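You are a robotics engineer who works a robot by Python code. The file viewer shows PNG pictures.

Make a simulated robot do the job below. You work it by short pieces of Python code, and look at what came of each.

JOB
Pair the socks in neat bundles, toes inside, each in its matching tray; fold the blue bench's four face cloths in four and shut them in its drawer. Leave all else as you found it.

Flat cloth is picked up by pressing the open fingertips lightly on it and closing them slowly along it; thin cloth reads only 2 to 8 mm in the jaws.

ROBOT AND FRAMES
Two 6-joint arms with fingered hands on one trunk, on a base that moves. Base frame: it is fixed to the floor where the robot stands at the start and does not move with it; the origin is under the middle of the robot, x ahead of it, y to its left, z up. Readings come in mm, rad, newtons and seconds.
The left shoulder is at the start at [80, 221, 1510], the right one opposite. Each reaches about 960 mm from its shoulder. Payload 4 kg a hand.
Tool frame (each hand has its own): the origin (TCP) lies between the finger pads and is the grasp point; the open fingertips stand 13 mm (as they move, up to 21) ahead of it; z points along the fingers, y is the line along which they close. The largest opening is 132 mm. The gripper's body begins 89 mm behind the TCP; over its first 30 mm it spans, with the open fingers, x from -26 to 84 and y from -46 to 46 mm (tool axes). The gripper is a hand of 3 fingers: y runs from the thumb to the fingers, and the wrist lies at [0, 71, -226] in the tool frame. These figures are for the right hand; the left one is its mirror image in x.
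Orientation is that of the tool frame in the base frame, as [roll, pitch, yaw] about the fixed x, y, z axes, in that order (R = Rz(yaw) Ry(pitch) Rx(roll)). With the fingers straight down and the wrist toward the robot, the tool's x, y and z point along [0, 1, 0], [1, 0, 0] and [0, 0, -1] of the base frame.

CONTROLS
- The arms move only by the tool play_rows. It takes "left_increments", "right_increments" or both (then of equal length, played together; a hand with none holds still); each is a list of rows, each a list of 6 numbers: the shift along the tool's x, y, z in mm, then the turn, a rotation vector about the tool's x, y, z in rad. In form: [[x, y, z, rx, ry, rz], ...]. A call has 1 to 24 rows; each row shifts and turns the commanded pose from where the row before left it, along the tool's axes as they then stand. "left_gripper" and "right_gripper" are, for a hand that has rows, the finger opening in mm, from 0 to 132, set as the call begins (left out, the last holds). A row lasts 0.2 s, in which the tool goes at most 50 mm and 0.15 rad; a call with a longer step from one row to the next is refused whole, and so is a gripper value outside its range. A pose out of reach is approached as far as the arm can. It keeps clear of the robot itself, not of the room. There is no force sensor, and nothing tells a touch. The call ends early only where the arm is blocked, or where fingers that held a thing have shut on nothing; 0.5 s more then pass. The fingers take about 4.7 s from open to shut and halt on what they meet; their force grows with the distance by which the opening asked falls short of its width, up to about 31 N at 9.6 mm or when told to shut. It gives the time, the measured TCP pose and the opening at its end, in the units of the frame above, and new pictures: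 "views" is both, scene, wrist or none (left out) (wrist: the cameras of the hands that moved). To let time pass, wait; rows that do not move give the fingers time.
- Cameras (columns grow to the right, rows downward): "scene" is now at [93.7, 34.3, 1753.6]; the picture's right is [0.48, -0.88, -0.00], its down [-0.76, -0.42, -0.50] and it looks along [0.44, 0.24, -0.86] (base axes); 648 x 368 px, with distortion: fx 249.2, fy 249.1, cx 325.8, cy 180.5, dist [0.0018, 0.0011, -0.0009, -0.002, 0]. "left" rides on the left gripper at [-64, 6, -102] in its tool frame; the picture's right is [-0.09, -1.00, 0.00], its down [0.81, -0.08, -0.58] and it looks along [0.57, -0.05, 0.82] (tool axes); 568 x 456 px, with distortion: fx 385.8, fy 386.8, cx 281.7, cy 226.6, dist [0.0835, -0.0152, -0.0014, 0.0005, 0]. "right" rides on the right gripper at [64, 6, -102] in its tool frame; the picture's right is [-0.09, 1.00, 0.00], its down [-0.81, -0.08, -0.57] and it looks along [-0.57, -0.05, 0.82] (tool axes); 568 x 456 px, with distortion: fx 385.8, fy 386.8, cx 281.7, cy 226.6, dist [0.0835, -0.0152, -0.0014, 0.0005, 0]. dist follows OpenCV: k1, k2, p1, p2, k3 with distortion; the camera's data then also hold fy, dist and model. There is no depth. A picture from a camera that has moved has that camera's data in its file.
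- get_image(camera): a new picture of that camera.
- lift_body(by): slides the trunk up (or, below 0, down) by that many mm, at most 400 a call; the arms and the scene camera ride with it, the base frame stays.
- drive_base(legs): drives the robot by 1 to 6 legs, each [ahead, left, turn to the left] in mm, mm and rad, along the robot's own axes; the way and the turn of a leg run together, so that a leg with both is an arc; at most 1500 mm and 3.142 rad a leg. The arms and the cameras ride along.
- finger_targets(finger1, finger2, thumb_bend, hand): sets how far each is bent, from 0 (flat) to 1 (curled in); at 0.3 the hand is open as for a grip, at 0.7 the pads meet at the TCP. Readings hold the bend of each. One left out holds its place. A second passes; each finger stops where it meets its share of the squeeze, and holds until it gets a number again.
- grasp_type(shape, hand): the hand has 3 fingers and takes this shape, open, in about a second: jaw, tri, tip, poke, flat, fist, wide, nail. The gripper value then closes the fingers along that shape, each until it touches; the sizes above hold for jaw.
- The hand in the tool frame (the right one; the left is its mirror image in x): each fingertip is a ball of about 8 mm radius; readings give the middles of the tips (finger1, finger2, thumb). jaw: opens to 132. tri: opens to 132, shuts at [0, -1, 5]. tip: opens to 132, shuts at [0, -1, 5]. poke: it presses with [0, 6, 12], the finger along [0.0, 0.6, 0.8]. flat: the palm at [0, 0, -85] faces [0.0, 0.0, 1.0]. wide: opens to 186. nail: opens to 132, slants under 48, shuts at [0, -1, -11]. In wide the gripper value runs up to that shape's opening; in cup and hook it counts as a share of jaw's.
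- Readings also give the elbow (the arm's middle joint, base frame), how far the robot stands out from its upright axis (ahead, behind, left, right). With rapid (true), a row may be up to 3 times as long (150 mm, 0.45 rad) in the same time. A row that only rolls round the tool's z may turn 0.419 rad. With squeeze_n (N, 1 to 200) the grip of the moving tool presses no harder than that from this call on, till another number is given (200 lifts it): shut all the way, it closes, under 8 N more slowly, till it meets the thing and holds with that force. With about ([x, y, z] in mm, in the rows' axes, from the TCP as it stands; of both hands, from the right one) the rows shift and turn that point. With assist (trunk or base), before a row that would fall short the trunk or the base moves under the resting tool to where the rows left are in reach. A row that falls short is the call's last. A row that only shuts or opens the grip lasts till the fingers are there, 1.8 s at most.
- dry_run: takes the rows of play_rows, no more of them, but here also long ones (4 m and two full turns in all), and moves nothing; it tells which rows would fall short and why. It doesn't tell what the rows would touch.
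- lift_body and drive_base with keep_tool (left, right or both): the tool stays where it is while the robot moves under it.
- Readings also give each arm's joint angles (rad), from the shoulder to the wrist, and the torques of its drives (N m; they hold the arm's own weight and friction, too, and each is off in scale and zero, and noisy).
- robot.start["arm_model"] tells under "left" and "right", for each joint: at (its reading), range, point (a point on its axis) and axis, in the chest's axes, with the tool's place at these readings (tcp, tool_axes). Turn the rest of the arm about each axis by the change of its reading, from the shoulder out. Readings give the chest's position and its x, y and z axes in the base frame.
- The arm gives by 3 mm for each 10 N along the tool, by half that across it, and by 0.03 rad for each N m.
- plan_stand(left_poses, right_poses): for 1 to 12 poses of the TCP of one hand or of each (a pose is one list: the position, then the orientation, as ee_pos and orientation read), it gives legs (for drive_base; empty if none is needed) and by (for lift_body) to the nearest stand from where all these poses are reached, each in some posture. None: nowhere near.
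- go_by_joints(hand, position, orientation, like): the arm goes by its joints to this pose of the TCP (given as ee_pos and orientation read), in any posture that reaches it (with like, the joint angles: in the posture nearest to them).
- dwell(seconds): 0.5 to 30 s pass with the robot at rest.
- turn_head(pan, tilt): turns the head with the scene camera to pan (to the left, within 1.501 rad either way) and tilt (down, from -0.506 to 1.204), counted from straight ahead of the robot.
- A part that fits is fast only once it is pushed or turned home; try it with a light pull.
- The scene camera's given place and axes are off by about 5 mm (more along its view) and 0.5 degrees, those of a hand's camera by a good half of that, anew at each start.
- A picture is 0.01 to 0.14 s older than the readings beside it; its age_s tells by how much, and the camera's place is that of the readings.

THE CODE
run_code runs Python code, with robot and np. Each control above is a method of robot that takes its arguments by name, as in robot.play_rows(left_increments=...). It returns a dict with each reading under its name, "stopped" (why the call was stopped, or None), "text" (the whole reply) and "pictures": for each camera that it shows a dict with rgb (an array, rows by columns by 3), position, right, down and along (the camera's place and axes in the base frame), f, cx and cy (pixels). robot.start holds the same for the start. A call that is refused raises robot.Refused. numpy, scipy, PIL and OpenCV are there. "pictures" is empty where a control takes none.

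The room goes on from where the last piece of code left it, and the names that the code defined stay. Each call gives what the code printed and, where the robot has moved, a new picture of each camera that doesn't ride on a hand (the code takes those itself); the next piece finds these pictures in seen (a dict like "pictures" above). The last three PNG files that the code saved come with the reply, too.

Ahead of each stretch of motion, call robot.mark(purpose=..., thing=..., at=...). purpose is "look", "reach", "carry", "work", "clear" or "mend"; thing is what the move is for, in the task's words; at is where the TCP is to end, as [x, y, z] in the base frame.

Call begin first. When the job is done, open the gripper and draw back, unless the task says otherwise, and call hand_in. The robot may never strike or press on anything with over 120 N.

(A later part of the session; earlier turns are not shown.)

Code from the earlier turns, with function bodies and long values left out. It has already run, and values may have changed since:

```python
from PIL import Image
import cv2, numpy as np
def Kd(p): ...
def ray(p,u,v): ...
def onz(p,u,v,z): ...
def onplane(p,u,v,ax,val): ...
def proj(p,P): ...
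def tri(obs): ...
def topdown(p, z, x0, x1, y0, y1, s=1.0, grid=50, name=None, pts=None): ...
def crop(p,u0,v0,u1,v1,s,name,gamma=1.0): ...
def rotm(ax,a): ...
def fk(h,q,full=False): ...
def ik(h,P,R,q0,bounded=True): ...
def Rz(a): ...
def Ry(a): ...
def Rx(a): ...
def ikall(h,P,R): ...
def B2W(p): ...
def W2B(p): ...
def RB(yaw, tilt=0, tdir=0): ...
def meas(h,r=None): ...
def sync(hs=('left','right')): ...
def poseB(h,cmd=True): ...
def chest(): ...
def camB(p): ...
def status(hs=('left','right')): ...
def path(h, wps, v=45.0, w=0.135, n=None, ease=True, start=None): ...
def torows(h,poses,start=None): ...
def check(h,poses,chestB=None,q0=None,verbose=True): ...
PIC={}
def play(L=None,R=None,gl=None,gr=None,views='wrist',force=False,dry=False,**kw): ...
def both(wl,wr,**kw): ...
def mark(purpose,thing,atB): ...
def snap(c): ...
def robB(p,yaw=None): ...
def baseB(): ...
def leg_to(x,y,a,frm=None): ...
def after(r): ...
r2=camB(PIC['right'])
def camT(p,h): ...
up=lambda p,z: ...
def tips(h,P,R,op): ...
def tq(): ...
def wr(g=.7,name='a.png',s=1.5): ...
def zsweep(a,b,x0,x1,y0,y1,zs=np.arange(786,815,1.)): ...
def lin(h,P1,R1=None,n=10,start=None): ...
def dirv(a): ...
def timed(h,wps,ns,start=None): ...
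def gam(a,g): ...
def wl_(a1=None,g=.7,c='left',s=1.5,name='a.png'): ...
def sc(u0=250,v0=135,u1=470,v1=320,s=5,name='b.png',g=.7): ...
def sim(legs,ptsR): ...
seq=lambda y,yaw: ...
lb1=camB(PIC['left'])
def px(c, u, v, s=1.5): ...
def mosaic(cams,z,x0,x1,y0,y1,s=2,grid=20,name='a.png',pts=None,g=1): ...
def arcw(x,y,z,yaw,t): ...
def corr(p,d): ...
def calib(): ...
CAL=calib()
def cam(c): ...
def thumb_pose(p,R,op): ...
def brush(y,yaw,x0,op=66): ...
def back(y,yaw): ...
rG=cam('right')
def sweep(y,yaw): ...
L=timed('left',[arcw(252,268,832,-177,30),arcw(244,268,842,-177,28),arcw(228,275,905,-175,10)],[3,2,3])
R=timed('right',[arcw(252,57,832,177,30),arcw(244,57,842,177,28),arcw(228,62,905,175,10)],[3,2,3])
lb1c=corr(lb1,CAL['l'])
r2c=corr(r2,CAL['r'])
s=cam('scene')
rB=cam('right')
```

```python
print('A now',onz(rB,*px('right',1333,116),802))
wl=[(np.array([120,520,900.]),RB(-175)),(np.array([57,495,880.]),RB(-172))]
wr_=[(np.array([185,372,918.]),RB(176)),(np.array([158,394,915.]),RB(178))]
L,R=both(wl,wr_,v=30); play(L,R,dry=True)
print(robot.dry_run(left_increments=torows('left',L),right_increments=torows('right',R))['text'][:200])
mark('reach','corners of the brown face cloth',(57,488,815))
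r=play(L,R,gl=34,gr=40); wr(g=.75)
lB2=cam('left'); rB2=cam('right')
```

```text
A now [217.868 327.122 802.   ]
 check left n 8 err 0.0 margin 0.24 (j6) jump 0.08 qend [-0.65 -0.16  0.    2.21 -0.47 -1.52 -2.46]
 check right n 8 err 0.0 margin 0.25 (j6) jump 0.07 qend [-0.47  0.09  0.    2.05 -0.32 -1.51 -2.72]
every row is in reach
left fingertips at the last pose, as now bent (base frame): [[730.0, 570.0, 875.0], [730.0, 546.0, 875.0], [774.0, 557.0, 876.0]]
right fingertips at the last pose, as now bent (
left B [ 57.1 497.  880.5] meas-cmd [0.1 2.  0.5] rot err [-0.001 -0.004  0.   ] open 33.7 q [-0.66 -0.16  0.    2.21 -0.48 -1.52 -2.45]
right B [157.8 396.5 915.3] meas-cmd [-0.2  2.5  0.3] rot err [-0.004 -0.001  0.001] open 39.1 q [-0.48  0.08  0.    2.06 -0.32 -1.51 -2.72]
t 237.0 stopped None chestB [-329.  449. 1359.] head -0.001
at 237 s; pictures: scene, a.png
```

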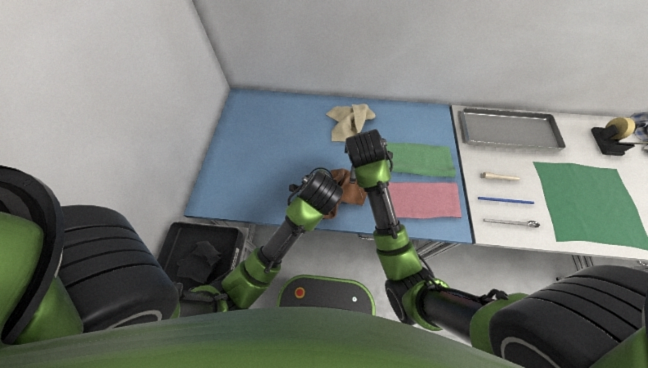

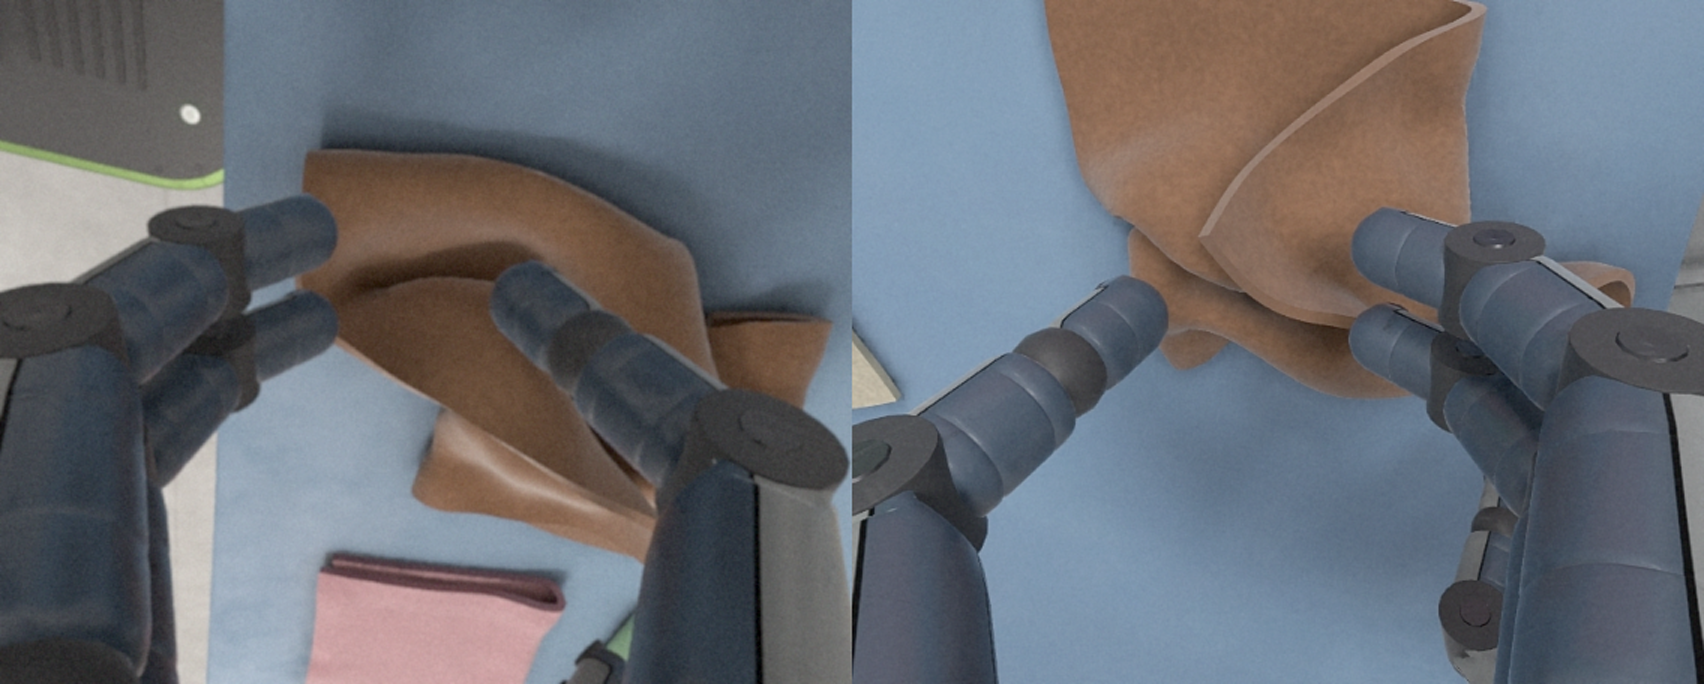

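```python
crop(lB2,170,70,568,400,4,'a.png',gamma=.6)
print(tri([(lB2,*px('left',306,153)),(lb1c,552,22)]))
print('B',tri([(rB2,*px('right',1203,237)),(lb1c,309,299)]))
crop(r2c,120,220,260,340,9,'b.png',gamma=.6)
crop(s,310,160,380,225,16,'c.png',gamma=.7)
```

```text
(array([ 23.792, 499.284, 810.528]), [array([1.5, 0.7]), array([ 1.1, -1.6])])
B (array([174.351, 396.873, 865.804]), [array([ 0.3, -2.4]), array([1.4, 0.9])])
at 237 s; pictures: a.png, b.png, c.png
```

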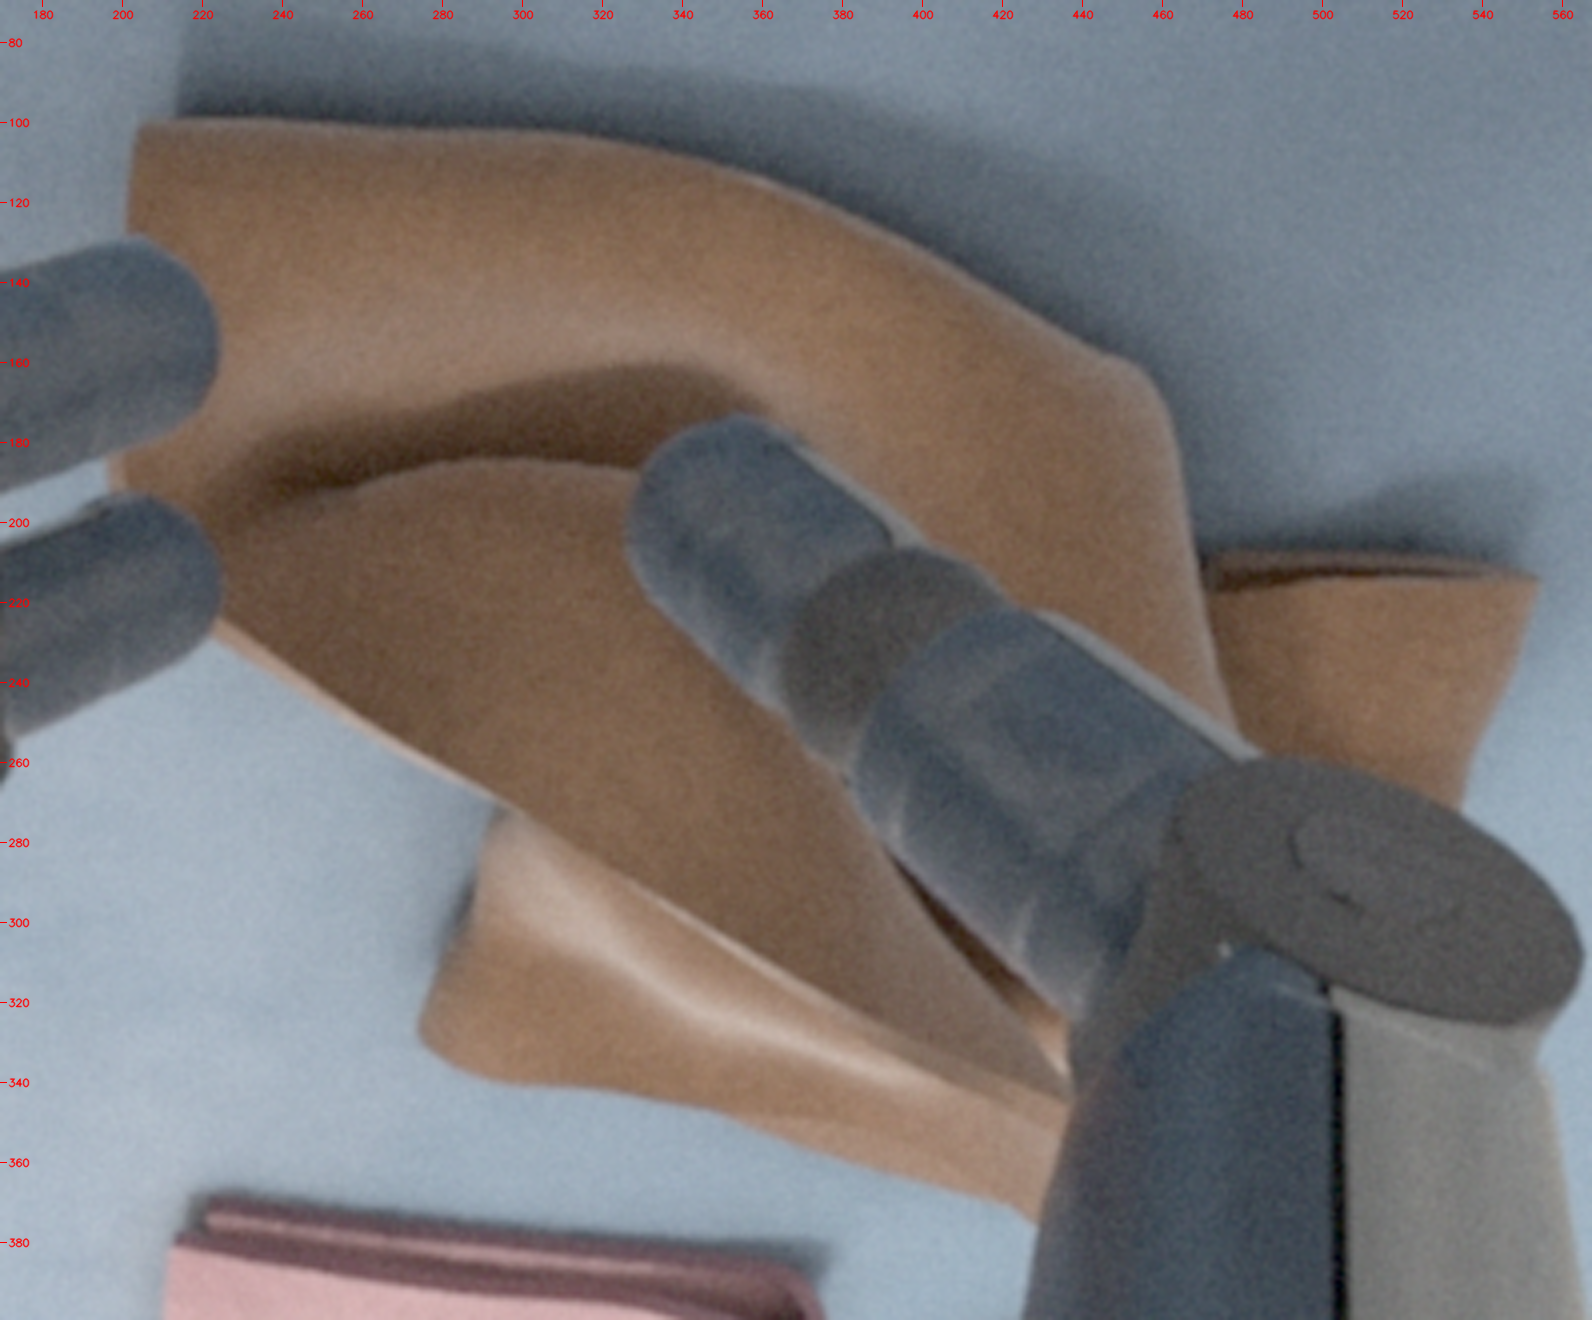

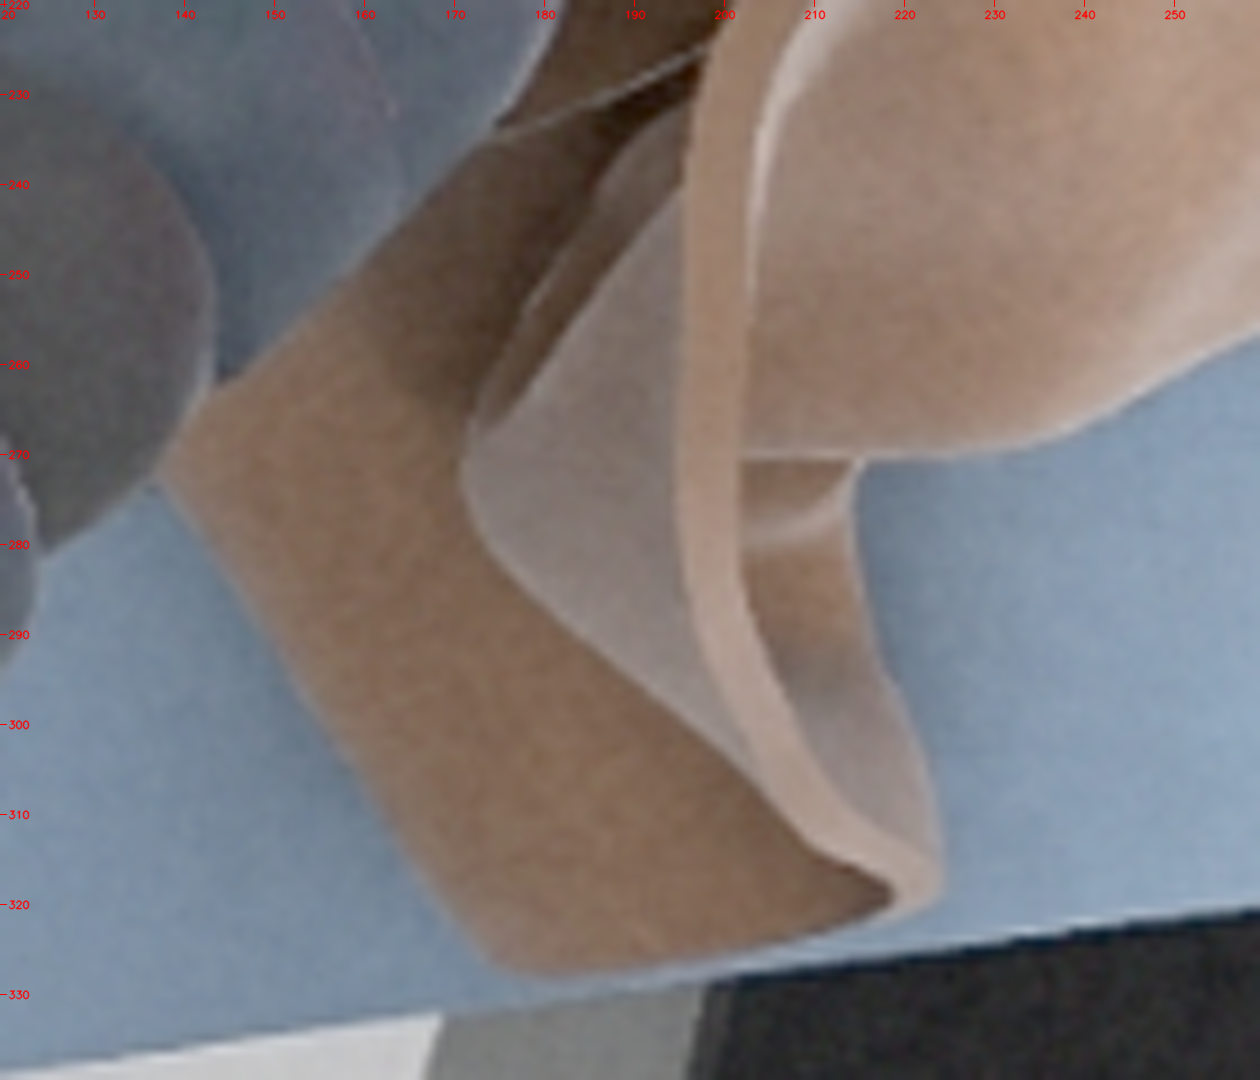

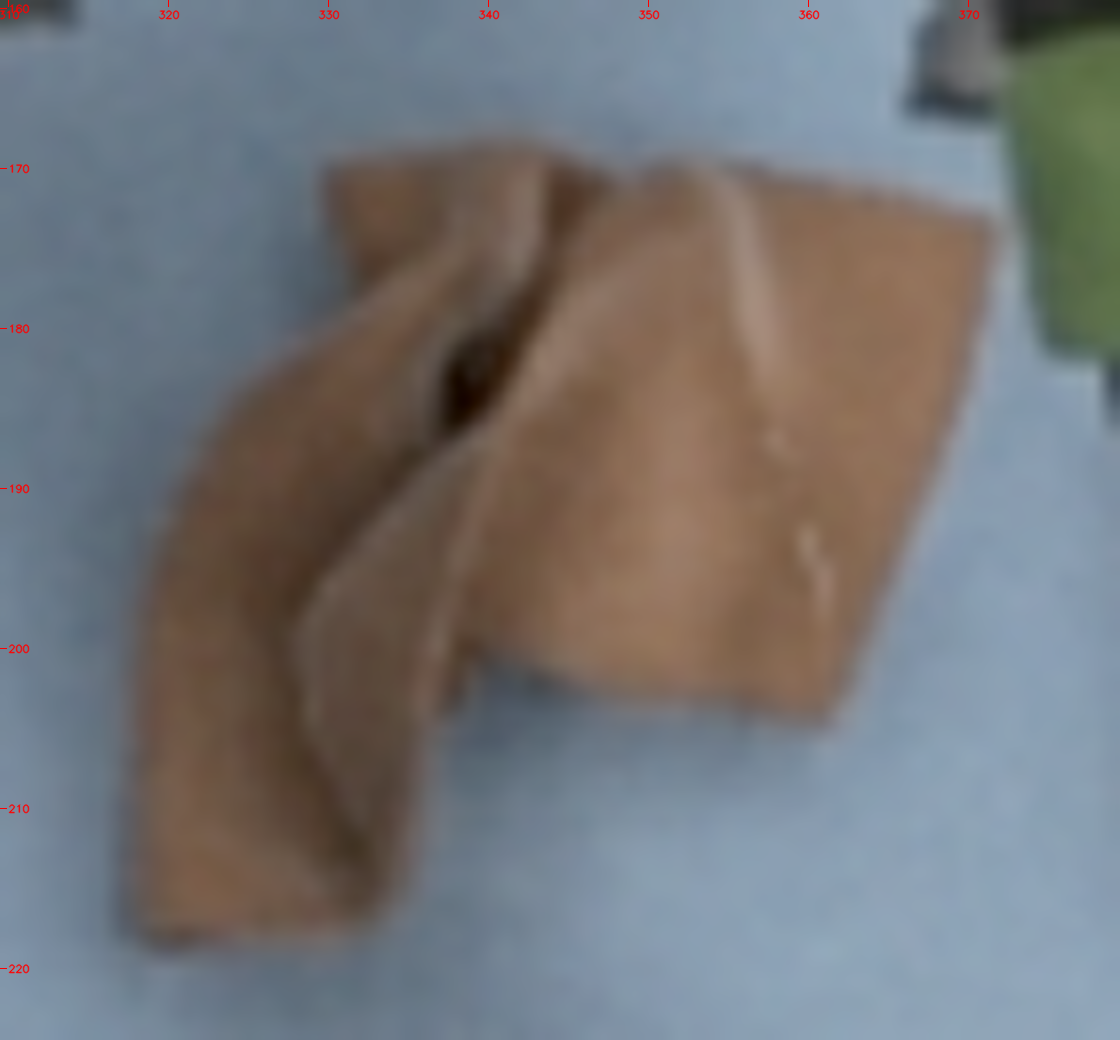

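```python
wl=[(np.array([95,450,905.]),RB(-176)),(np.array([152,398,900.]),RB(-180))]
wr_=[(np.array([200,320,912.]),RB(178)),(np.array([215,262,900.]),RB(176))]
L,R=both(wl,wr_,v=30); play(L,R,dry=True)
print(robot.dry_run(left_increments=torows('left',L),right_increments=torows('right',R))['text'][:200])
mark('reach','raised corner of the brown face cloth',(152,398,853))
r=play(L,R,gl=52,gr=34); wr(g=.75)
lB3=cam('left'); rB3=cam('right')
```

```text
check left n 7 err 0.0 margin 0.37 (j3) jump 0.08 qend [-0.68  0.19  0.    1.87 -0.42 -1.49 -2.55]
 check right n 7 err 0.0 margin 0.01 (j6) jump 0.06 qend [-0.1   0.12  0.    1.96 -0.11 -1.39 -2.99]
every row is in reach
left fingertips at the last pose, as now bent (base frame): [[808.0, 463.0, 895.0], [804.0, 439.0, 896.0], [856.0, 444.0, 897.0]]
right fingertips at the last pose, as now bent (
left B [151.9 399.5 900.4] meas-cmd [-0.1  1.5  0.4] rot err [-0.002  0.    -0.   ] open 51.3 q [-0.68  0.18  0.    1.88 -0.42 -1.49 -2.55]
right B [214.8 264.2 900.5] meas-cmd [-0.2  2.2  0.5] rot err [-0.004 -0.001  0.002] open 34.0 q [-0.11  0.11  0.    1.98 -0.12 -1.4  -2.99]
t 239.6 stopped None chestB [-328.  448. 1359.] head -0.001
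at 240 s; pictures: scene, a.png
```

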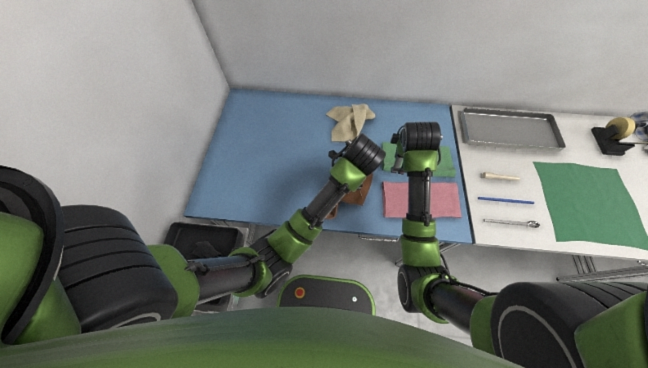

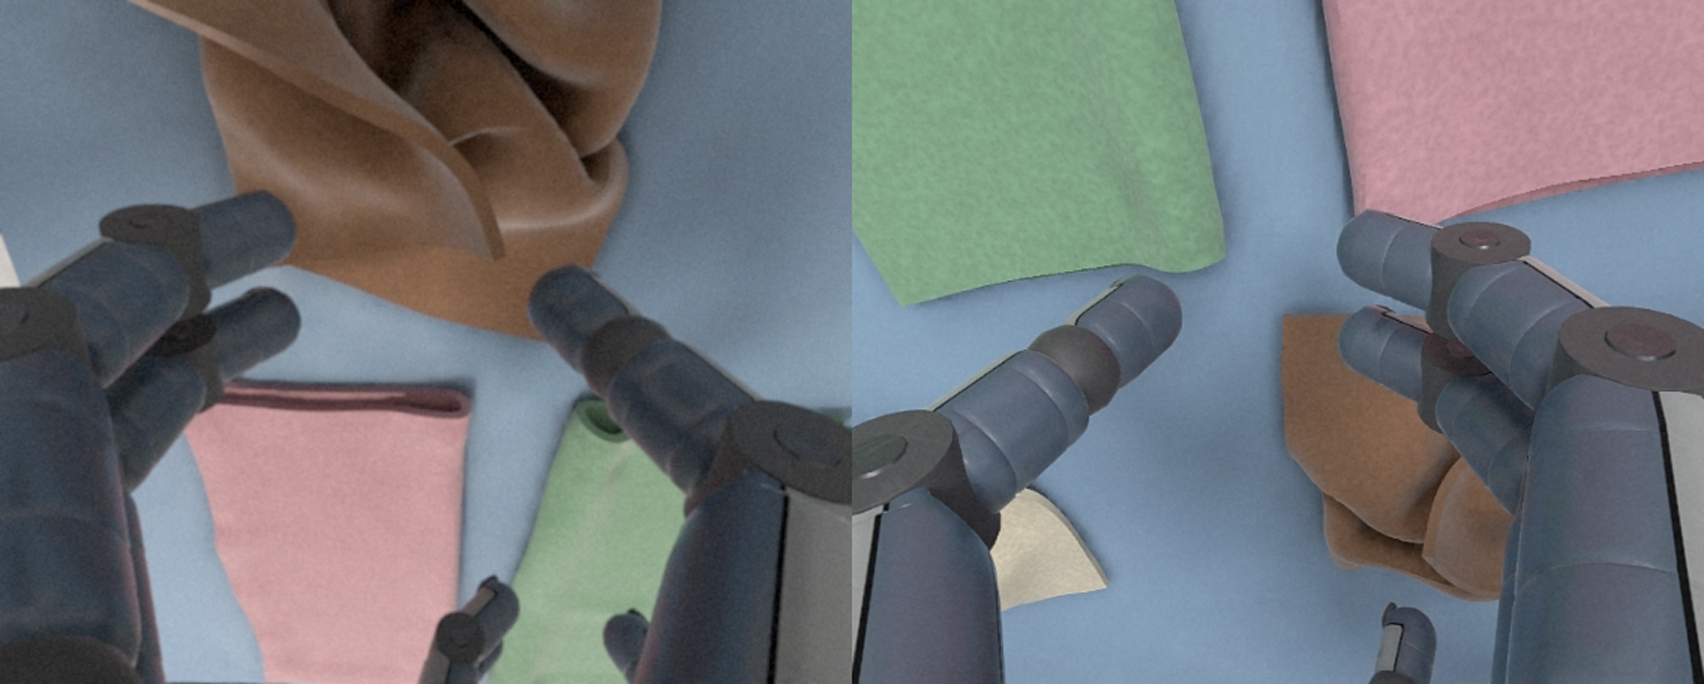

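```python
G=np.array([153,399,854.])
r=play(timed('left',[(up(G,865),None),(G,None)],[2,2])); snap('right'); wr(g=.75)
```

```text
left B [152.2 401.2 854.7] meas-cmd [-0.8  2.2  0.7] rot err [-0.002 -0.     0.002] open 51.3 q [-0.68  0.14  0.    1.79 -0.43 -1.38 -2.5 ]
t 240.7 stopped None chestB [-328.  448. 1359.] head -0.001
at 241 s; pictures: scene, a.png
```

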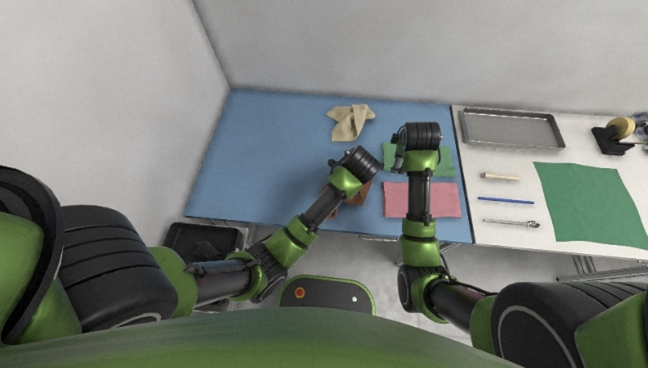

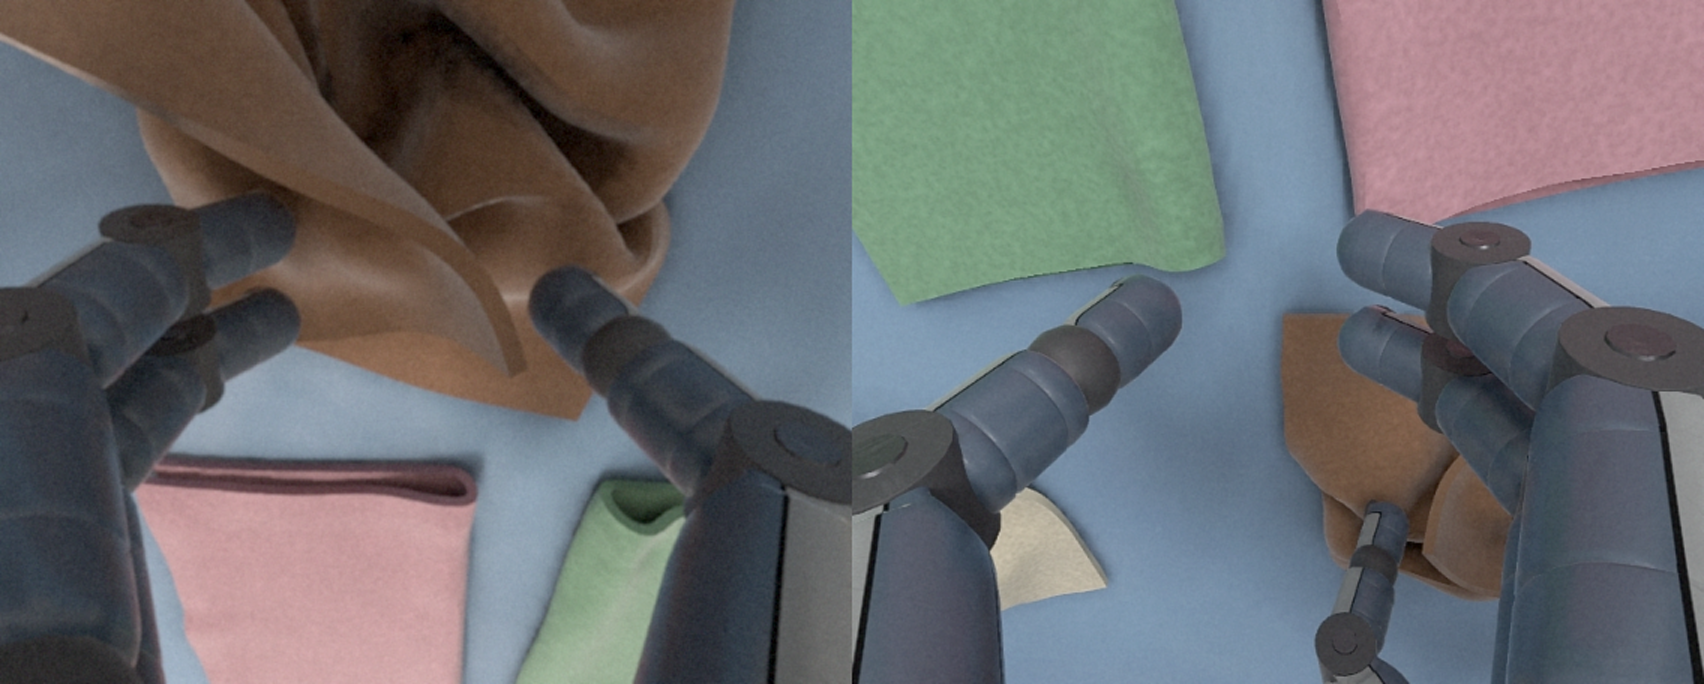

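```python
G=np.array([158,401,853.])
mark('work','raised corner of the brown face cloth',G)
r=play(lin('left',G,n=3)+[(G,poseB('left')[1])]*9,gl=0); tq(); a1=PIC['left']['rgb'].copy()
L=timed('left',[(np.array([135,412,875.]),None),(np.array([80,455,885.]),RB(-178))],[2,4])
R=timed('right',[(np.array([208,285,900.]),None),(np.array([186,345,885.]),RB(178))],[3,4])
print(robot.dry_run(left_increments=torows('left',L+[L[-1]]),right_increments=torows('right',R))['text'][:100])
r=play(L,R); wr(g=.75); Image.fromarray(gam(a1,.75)).save('b.png')
```

```text
left B [157.3 402.7 853.7] meas-cmd [-0.7  1.7  0.7] rot err [-0.002 -0.     0.002] open 0.0 q [-0.67  0.15  0.    1.78 -0.42 -1.37 -2.5 ]
t 243.4 stopped None chestB [-328.  448. 1359.] head -0.001
tq [0.62, 13.22, -1.21, 6.44, -0.28, 0.39, -0.05] [0.34, 10.19, -0.05, 8.21, -0.34, 0.5, 0.21]
tips [[-11.8, 4.3, 6.3], [12.3, 4.2, 5.0], [0.0, -7.6, 4.5]] [[12.2, 24.9, 5.4], [-12.2, 26.0, 4.6], [-0.2, -26.7, 3.9]]
every row is in reach
left fingertips at the last pose, as now bent (base frame): [[765.0, 527.0, 87
left B [ 79.9 457.2 885.4] meas-cmd [-0.1  2.2  0.4] rot err [-0.003 -0.002  0.004] open 0.0 q [-0.69 -0.06  0.    2.12 -0.44 -1.51 -2.51]
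right B [185.8 346.6 885.9] meas-cmd [-0.2  1.6  0.9] rot err [-0.005 -0.     0.004] open 34.0 q [-0.33  0.07  0.    1.98 -0.23 -1.39 -2.82]
t 246.7 stopped None chestB [-329.  448. 1359.] head -0.001
at 247 s; pictures: scene, a.png, b.png
```

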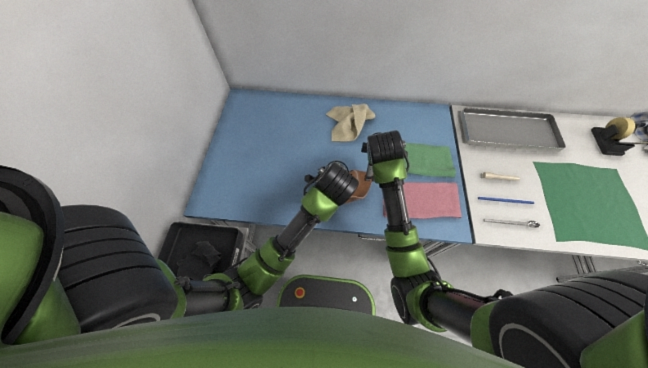

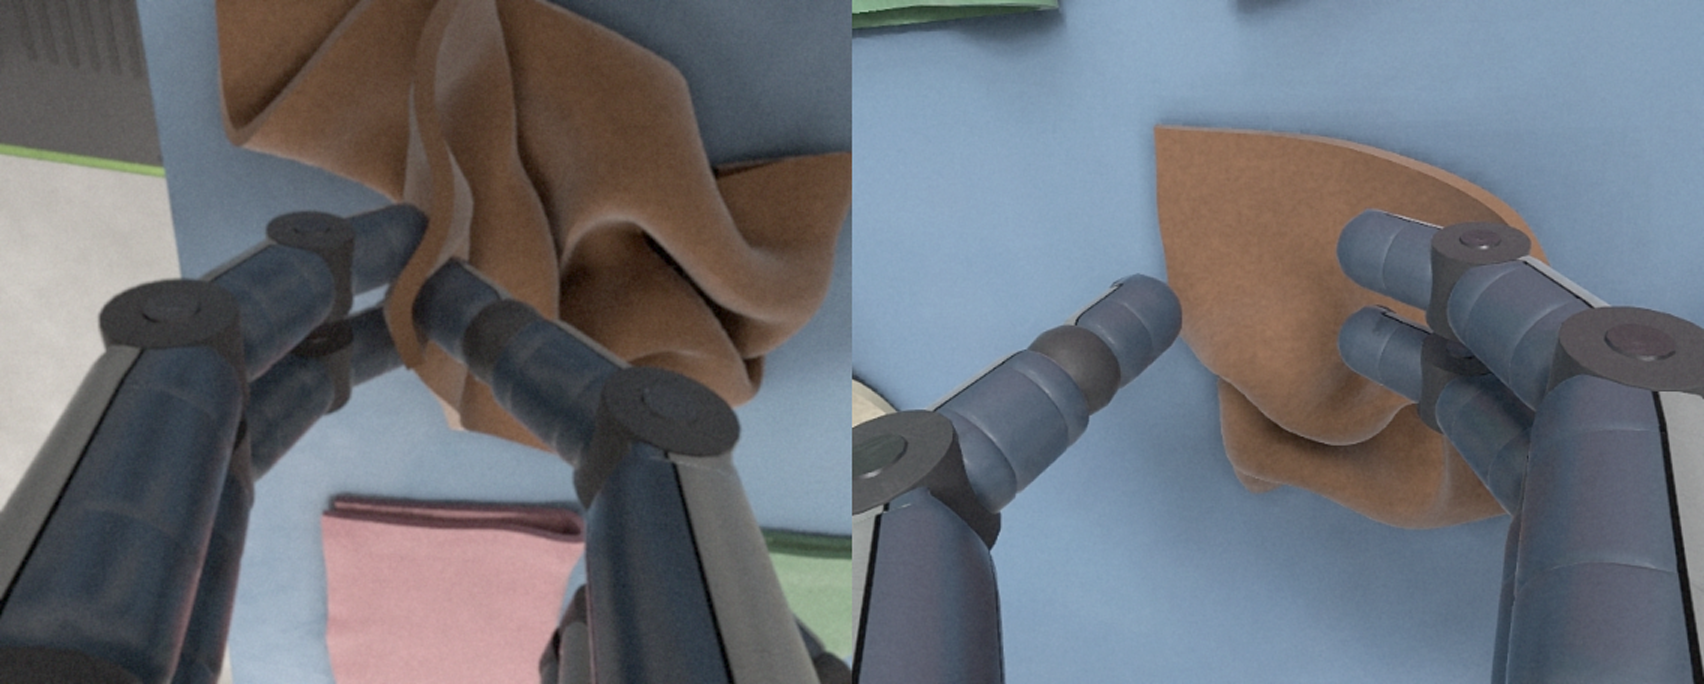

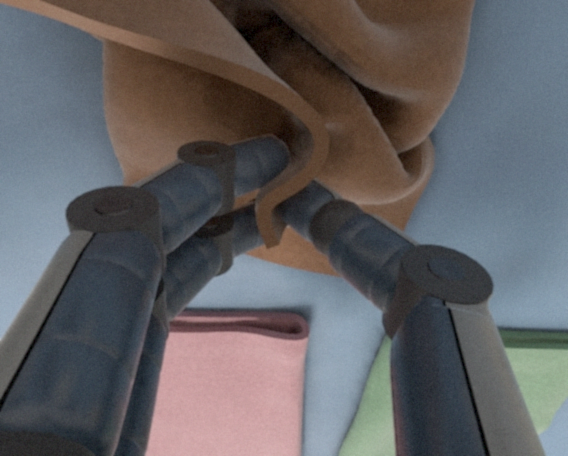

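```python
r_=cam('right'); A=onz(r_,*px('right',1156,128),802); print(A,onz(r_,*px('right',1300,138),803),onz(r_,*px('right',1168,270),802))
G=np.array([A[0]-33,A[1]+23,813.]); print(G)
R=timed('right',[(up(G,830),RB(180)),(G,RB(180))],[3,3])
print(robot.dry_run(right_increments=torows('right',R))['text'][:100])
mark('reach','flat corner of the brown face cloth',G)
r=play(R=R,gr=38); a1=PIC['right']['rgb'].copy()
mark('work','brown face cloth',G)
r=play(R=lin('right',G,n=10),gr=0); tq(); wl_(a1,c='right',g=.75)
```

```text
[216.518 326.126 802.   ] [172.84  333.903 803.   ] [224.034 374.069 802.   ]
[183.518 349.126 813.   ]
every row is in reach
right fingertips at the last pose, as now bent (base frame): [[829.0, 386.0, 8
right B [183.7 350.7 816.4] meas-cmd [0.1 1.6 3.4] rot err [ 0.    -0.004  0.002] open 38.4 q [-0.33  0.02  0.    1.83 -0.22 -1.18 -2.8 ]
t 248.4 stopped None chestB [-330.  448. 1359.] head -0.001
right B [184.2 350.7 816.3] meas-cmd [0.6 1.6 3.3] rot err [ 0.    -0.004  0.002] open 1.4 q [-0.33  0.02  0.    1.83 -0.22 -1.18 -2.8 ]
t 252.9 stopped None chestB [-329.  448. 1359.] head -0.001
tq [0.57, 8.46, -1.21, 6.23, -0.29, 0.35, -0.09] [0.5, 6.28, -0.05, 5.51, -0.21, 0.04, 0.18]
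tips [[-11.8, 4.3, 6.3], [12.8, 3.0, 4.9], [0.6, -5.7, 3.8]] [[12.0, 6.3, 5.3], [-12.4, 7.2, 4.5], [0.4, -8.6, 3.0]]
at 253 s; pictures: scene, a.png
```

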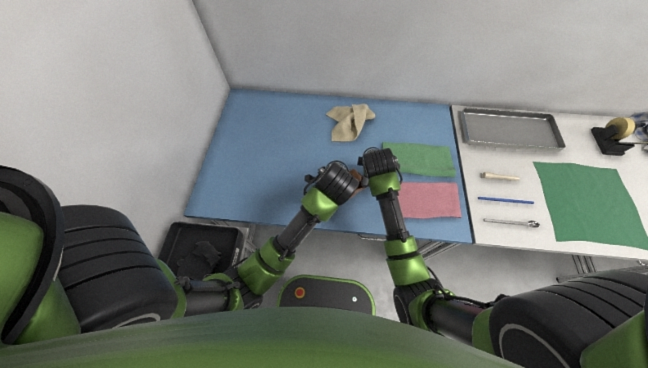

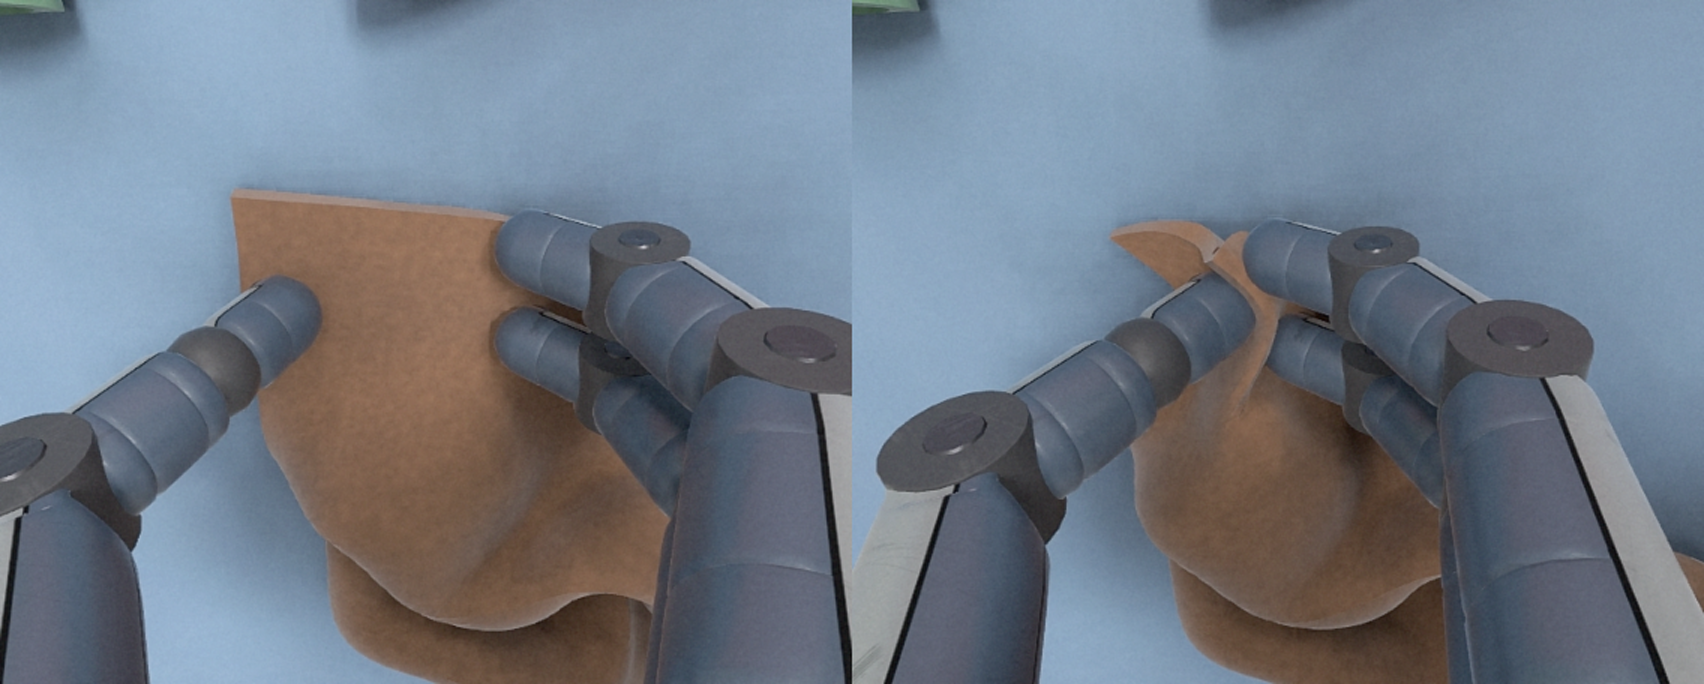

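```python
wl=[(np.array([100,475,910.]),RB(-178)),(np.array([160,530,938.]),RB(-172)),(np.array([255,590,950.]),RB(-165))]
wr_=[(np.array([186,350,855.]),RB(170)),(np.array([210,370,910.]),RB(138)),(np.array([255,408,950.]),RB(108))]
L=timed('left',wl,[3,4,5]); R=timed('right',wr_,[3,4,5]); play(L,R,dry=True)
print([round(np.linalg.norm(a[0]-b[0])) for a,b in zip(L,R)])
d=robot.dry_run(left_increments=torows('left',L),right_increments=torows('right',R))['text']; print(d[:200])
if d.startswith('every'):
    mark('work','brown face cloth',(255,590,1100))
    r=play(L,R,views=None); after(robot.lift_body(by=150))
    snap('left');snap('right'); wr(g=.75); sc(220,60,440,260,5,g=.8)
```

```text
check left n 12 err 0.0 margin 0.25 (j6) jump 0.06 qend [-0.21  0.3   0.    1.88 -0.3  -1.54 -2.75]
 check right n 12 err 3.3 margin 0.00 (j5) jump 0.13 qend [-0.48  0.53  0.    1.51 -0.78 -2.01 -1.77]
[163, 162, 161, 162, 164, 167, 170, 173, 175, 178, 180, 182]
every row is in reach
left fingertips at the last pose, as now bent (base frame): [[955.0, 634.0, 944.0], [959.0, 611.0, 945.0], [967.0, 624.0, 946.0]]
right fingertips at the last pose, as now bent (
 check right n 12 err 3.3 margin 0.00 (j5) jump 0.13 qend [-0.48  0.53  0.    1.51 -0.78 -2.01 -1.77]
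Traceback (most recent call last):
  File "code87", line 9, in <module>
    r=play(L,R,views=None); after(robot.lift_body(by=150))
  File "code6", line 81, in play
    check(h,S[h]); raise RuntimeError('model says unreachable')
                   ^^^^^^^^^^^^^^^^^^^^^^^^^^^^^^^^^^^^^^^^^^^^
RuntimeError: model says unreachable
at 253 s; pictures: scene
```

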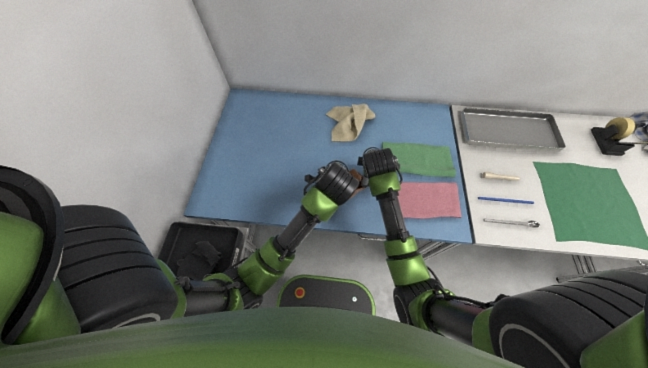

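```python
wl=[(np.array([100,475,910.]),RB(-178)),(np.array([160,530,938.]),RB(-172,6,0)),(np.array([255,590,950.]),RB(-168,12,0))]
wr_=[(np.array([186,350,855.]),RB(170)),(np.array([210,370,910.]),RB(142,6,0)),(np.array([255,408,950.]),RB(114,12,0))]
L=timed('left',wl,[3,4,5]); R=timed('right',wr_,[3,4,5]); play(L,R,dry=True)
d=robot.dry_run(left_increments=torows('left',L),right_increments=torows('right',R))['text']; print(d[:30])
if d.startswith('every'):
    r=play(L,R,views=None); after(robot.lift_body(by=150))
    snap('left');snap('right'); wr(g=.75); sc(220,60,440,260,5,g=.8)
```

```text
check left n 12 err 0.0 margin 0.26 (j6) jump 0.05 qend [-0.23  0.16  0.    2.   -0.32 -1.32 -2.74]
 check right n 12 err 0.0 margin 0.15 (j5) jump 0.12 qend [-0.52  0.4   0.    1.68 -0.84 -1.86 -1.75]
every row is in reach
left fin
left B [254.7 592.2 950.3] meas-cmd [-0.3  2.2  0.3] rot err [-0.006  0.003 -0.002] open 0.0 q [-0.23  0.16  0.    2.02 -0.32 -1.32 -2.75]
right B [255.4 412.1 951.2] meas-cmd [0.4 4.1 1.2] rot err [ 0.    -0.004 -0.002] open 1.0 q [-0.53  0.4   0.    1.7  -0.85 -1.86 -1.75]
t 255.9 stopped None chestB [-328.  449. 1359.] head -0.001
base [-326.498  450.349   -0.001]
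left B [ 254.8  592.5 1099.7] meas-cmd [0. 0. 0.] rot err [0. 0. 0.] open 0.0 q [-0.23  0.16  0.    2.02 -0.32 -1.32 -2.75]
right B [ 255.3  411.7 1100.2] meas-cmd [0. 0. 0.] rot err [0. 0. 0.] open 1.0 q [-0.53  0.4   0.    1.7  -0.85 -1.86 -1.74]
t 258.3 stopped None chestB [-328.  449. 1509.] head -0.001
at 260 s; pictures: scene, a.png, b.png
```

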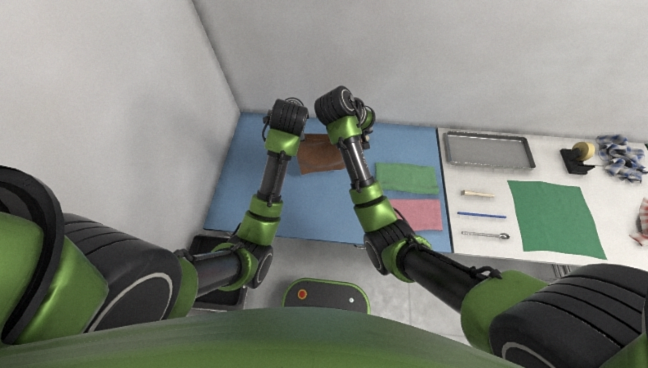

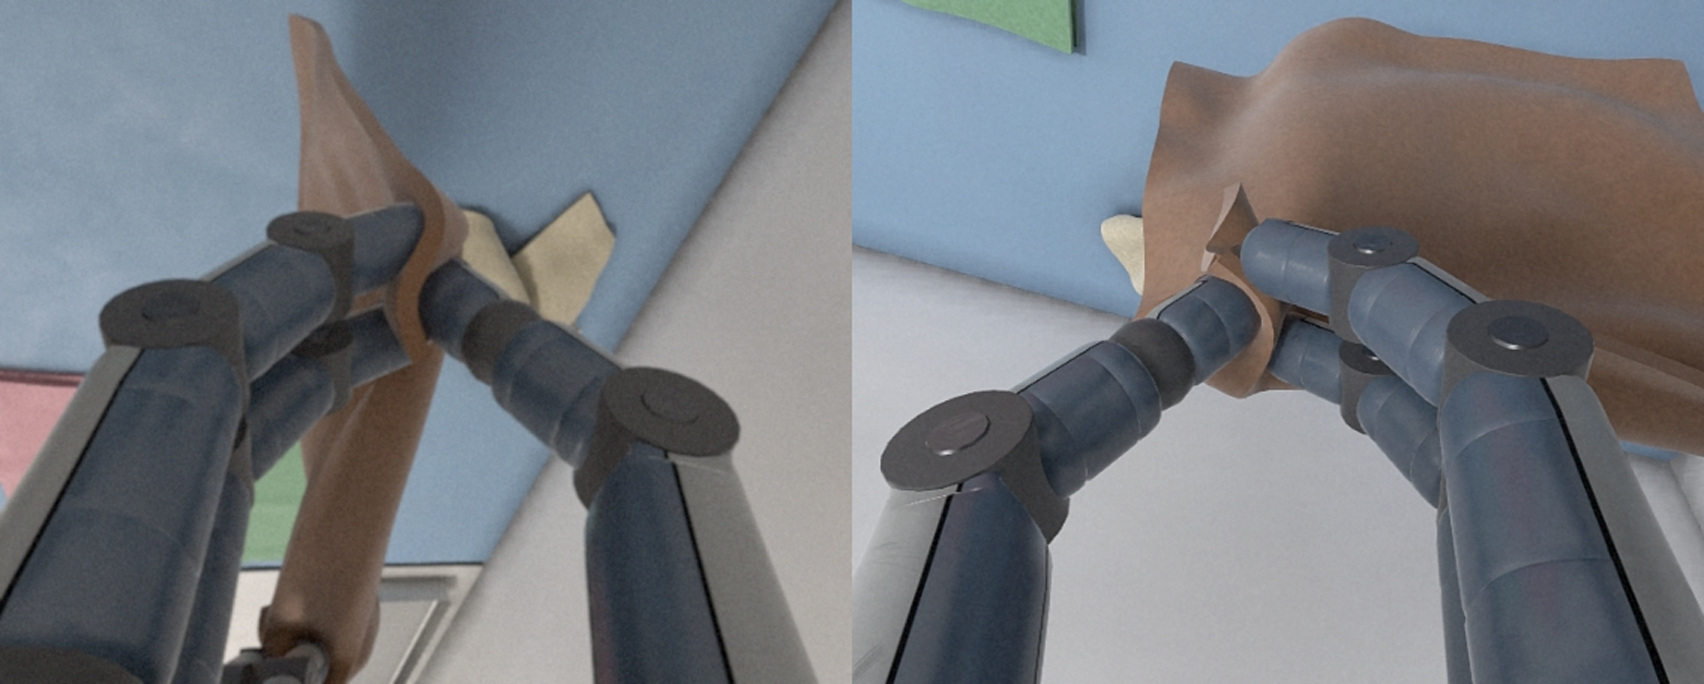

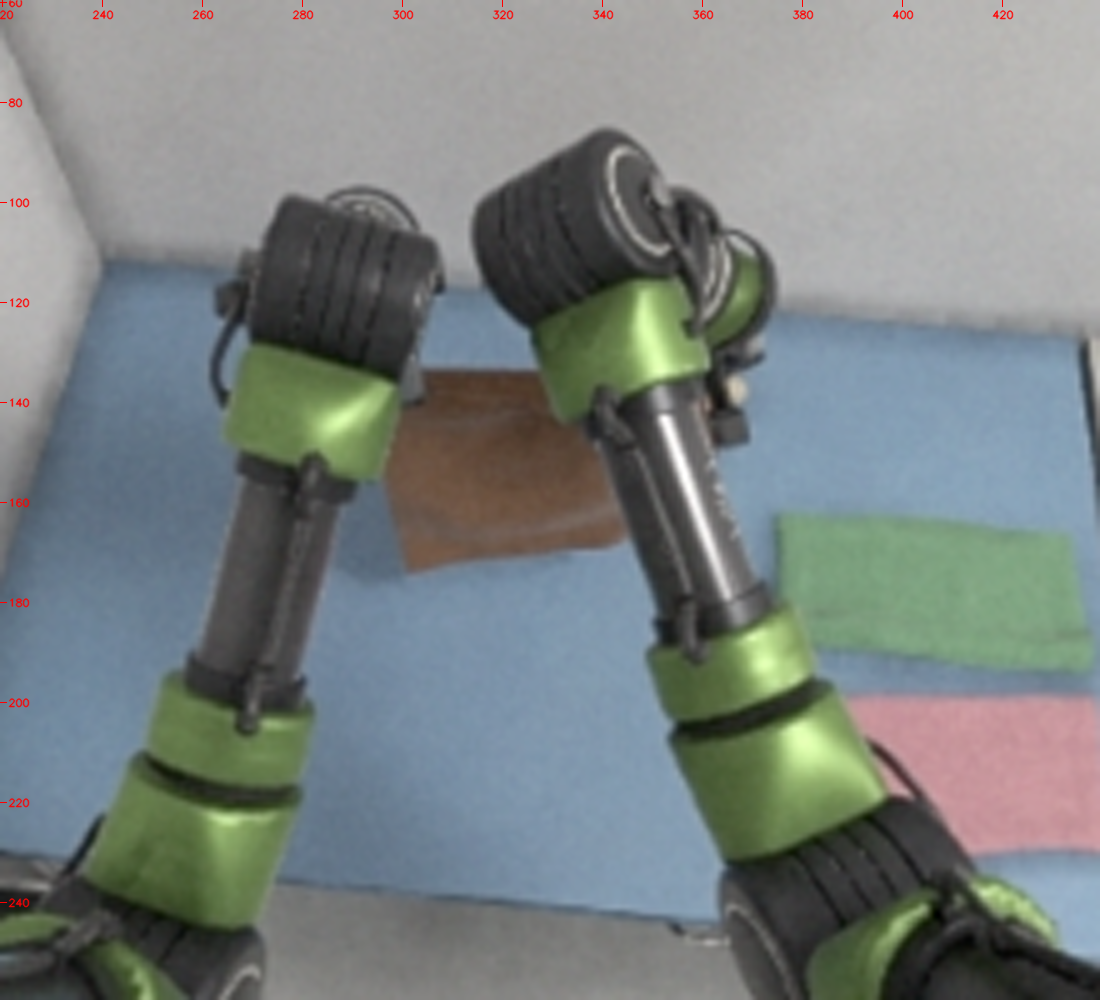

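```python
def sw(y,yaw,t0,t1,pts): 
    return [(np.array([x,y,z],float),RB(yaw,t0+(t1-t0)*i/(len(pts)-1),0)) for i,(x,z) in enumerate(pts)]
ptsL=[(325,1085),(312,1060),(200,957),(92,864),(50,830)]; ptsR=[(328,1085),(316,1060),(205,957),(98,864),(58,826)]
L=timed('left',sw(592,-170,12,32,ptsL),[4,2,5,5,3]); R=timed('right',sw(411,114,12,12,ptsR),[4,2,5,5,3]); play(L,R,dry=True)
d=robot.dry_run(left_increments=torows('left',L),right_increments=torows('right',R))['text']; print(d[:300])
if d.startswith('every'):
    r=play(L,R); wr(g=.75); sc(220,100,440,270,5,g=.8)
```

```text
check left n 19 err 0.0 margin 0.22 (j6) jump 0.19 qend [-0.63 -0.49  0.    1.64 -1.58 -0.7  -1.18]
 check right n 19 err 0.0 margin 0.20 (j5) jump 0.12 qend [-0.82 -0.07  0.    1.49 -0.78 -1.6  -1.05]
every row is in reach
left fingertips at the last pose, as now bent (base frame): [[758.0, 664.0, 822.0], [758.0, 640.0, 826.0], [765.0, 653.0, 830.0]]
right fingertips at the last pose, as now bent (base frame): [[727.0, 470.0, 819.0], [749.0, 479.0, 823.0], [742.0, 461.0, 824.0]]
left B [ 50.7 591.3 831.3] meas-cmd [ 0.7 -0.7  1.3] rot err [ 0.001 -0.003  0.003] open 0.0 q [-0.64 -0.49  0.    1.64 -1.57 -0.72 -1.19]
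right B [ 59.1 409.9 827.8] meas-cmd [ 1.1 -1.1  1.8] rot err [-0.004 -0.002 -0.   ] open 1.0 q [-0.82 -0.08  0.    1.49 -0.79 -1.61 -1.06]
t 263.9 stopped None chestB [-330.  449. 1509.] head -0.001
at 264 s; pictures: scene, a.png, b.png
```

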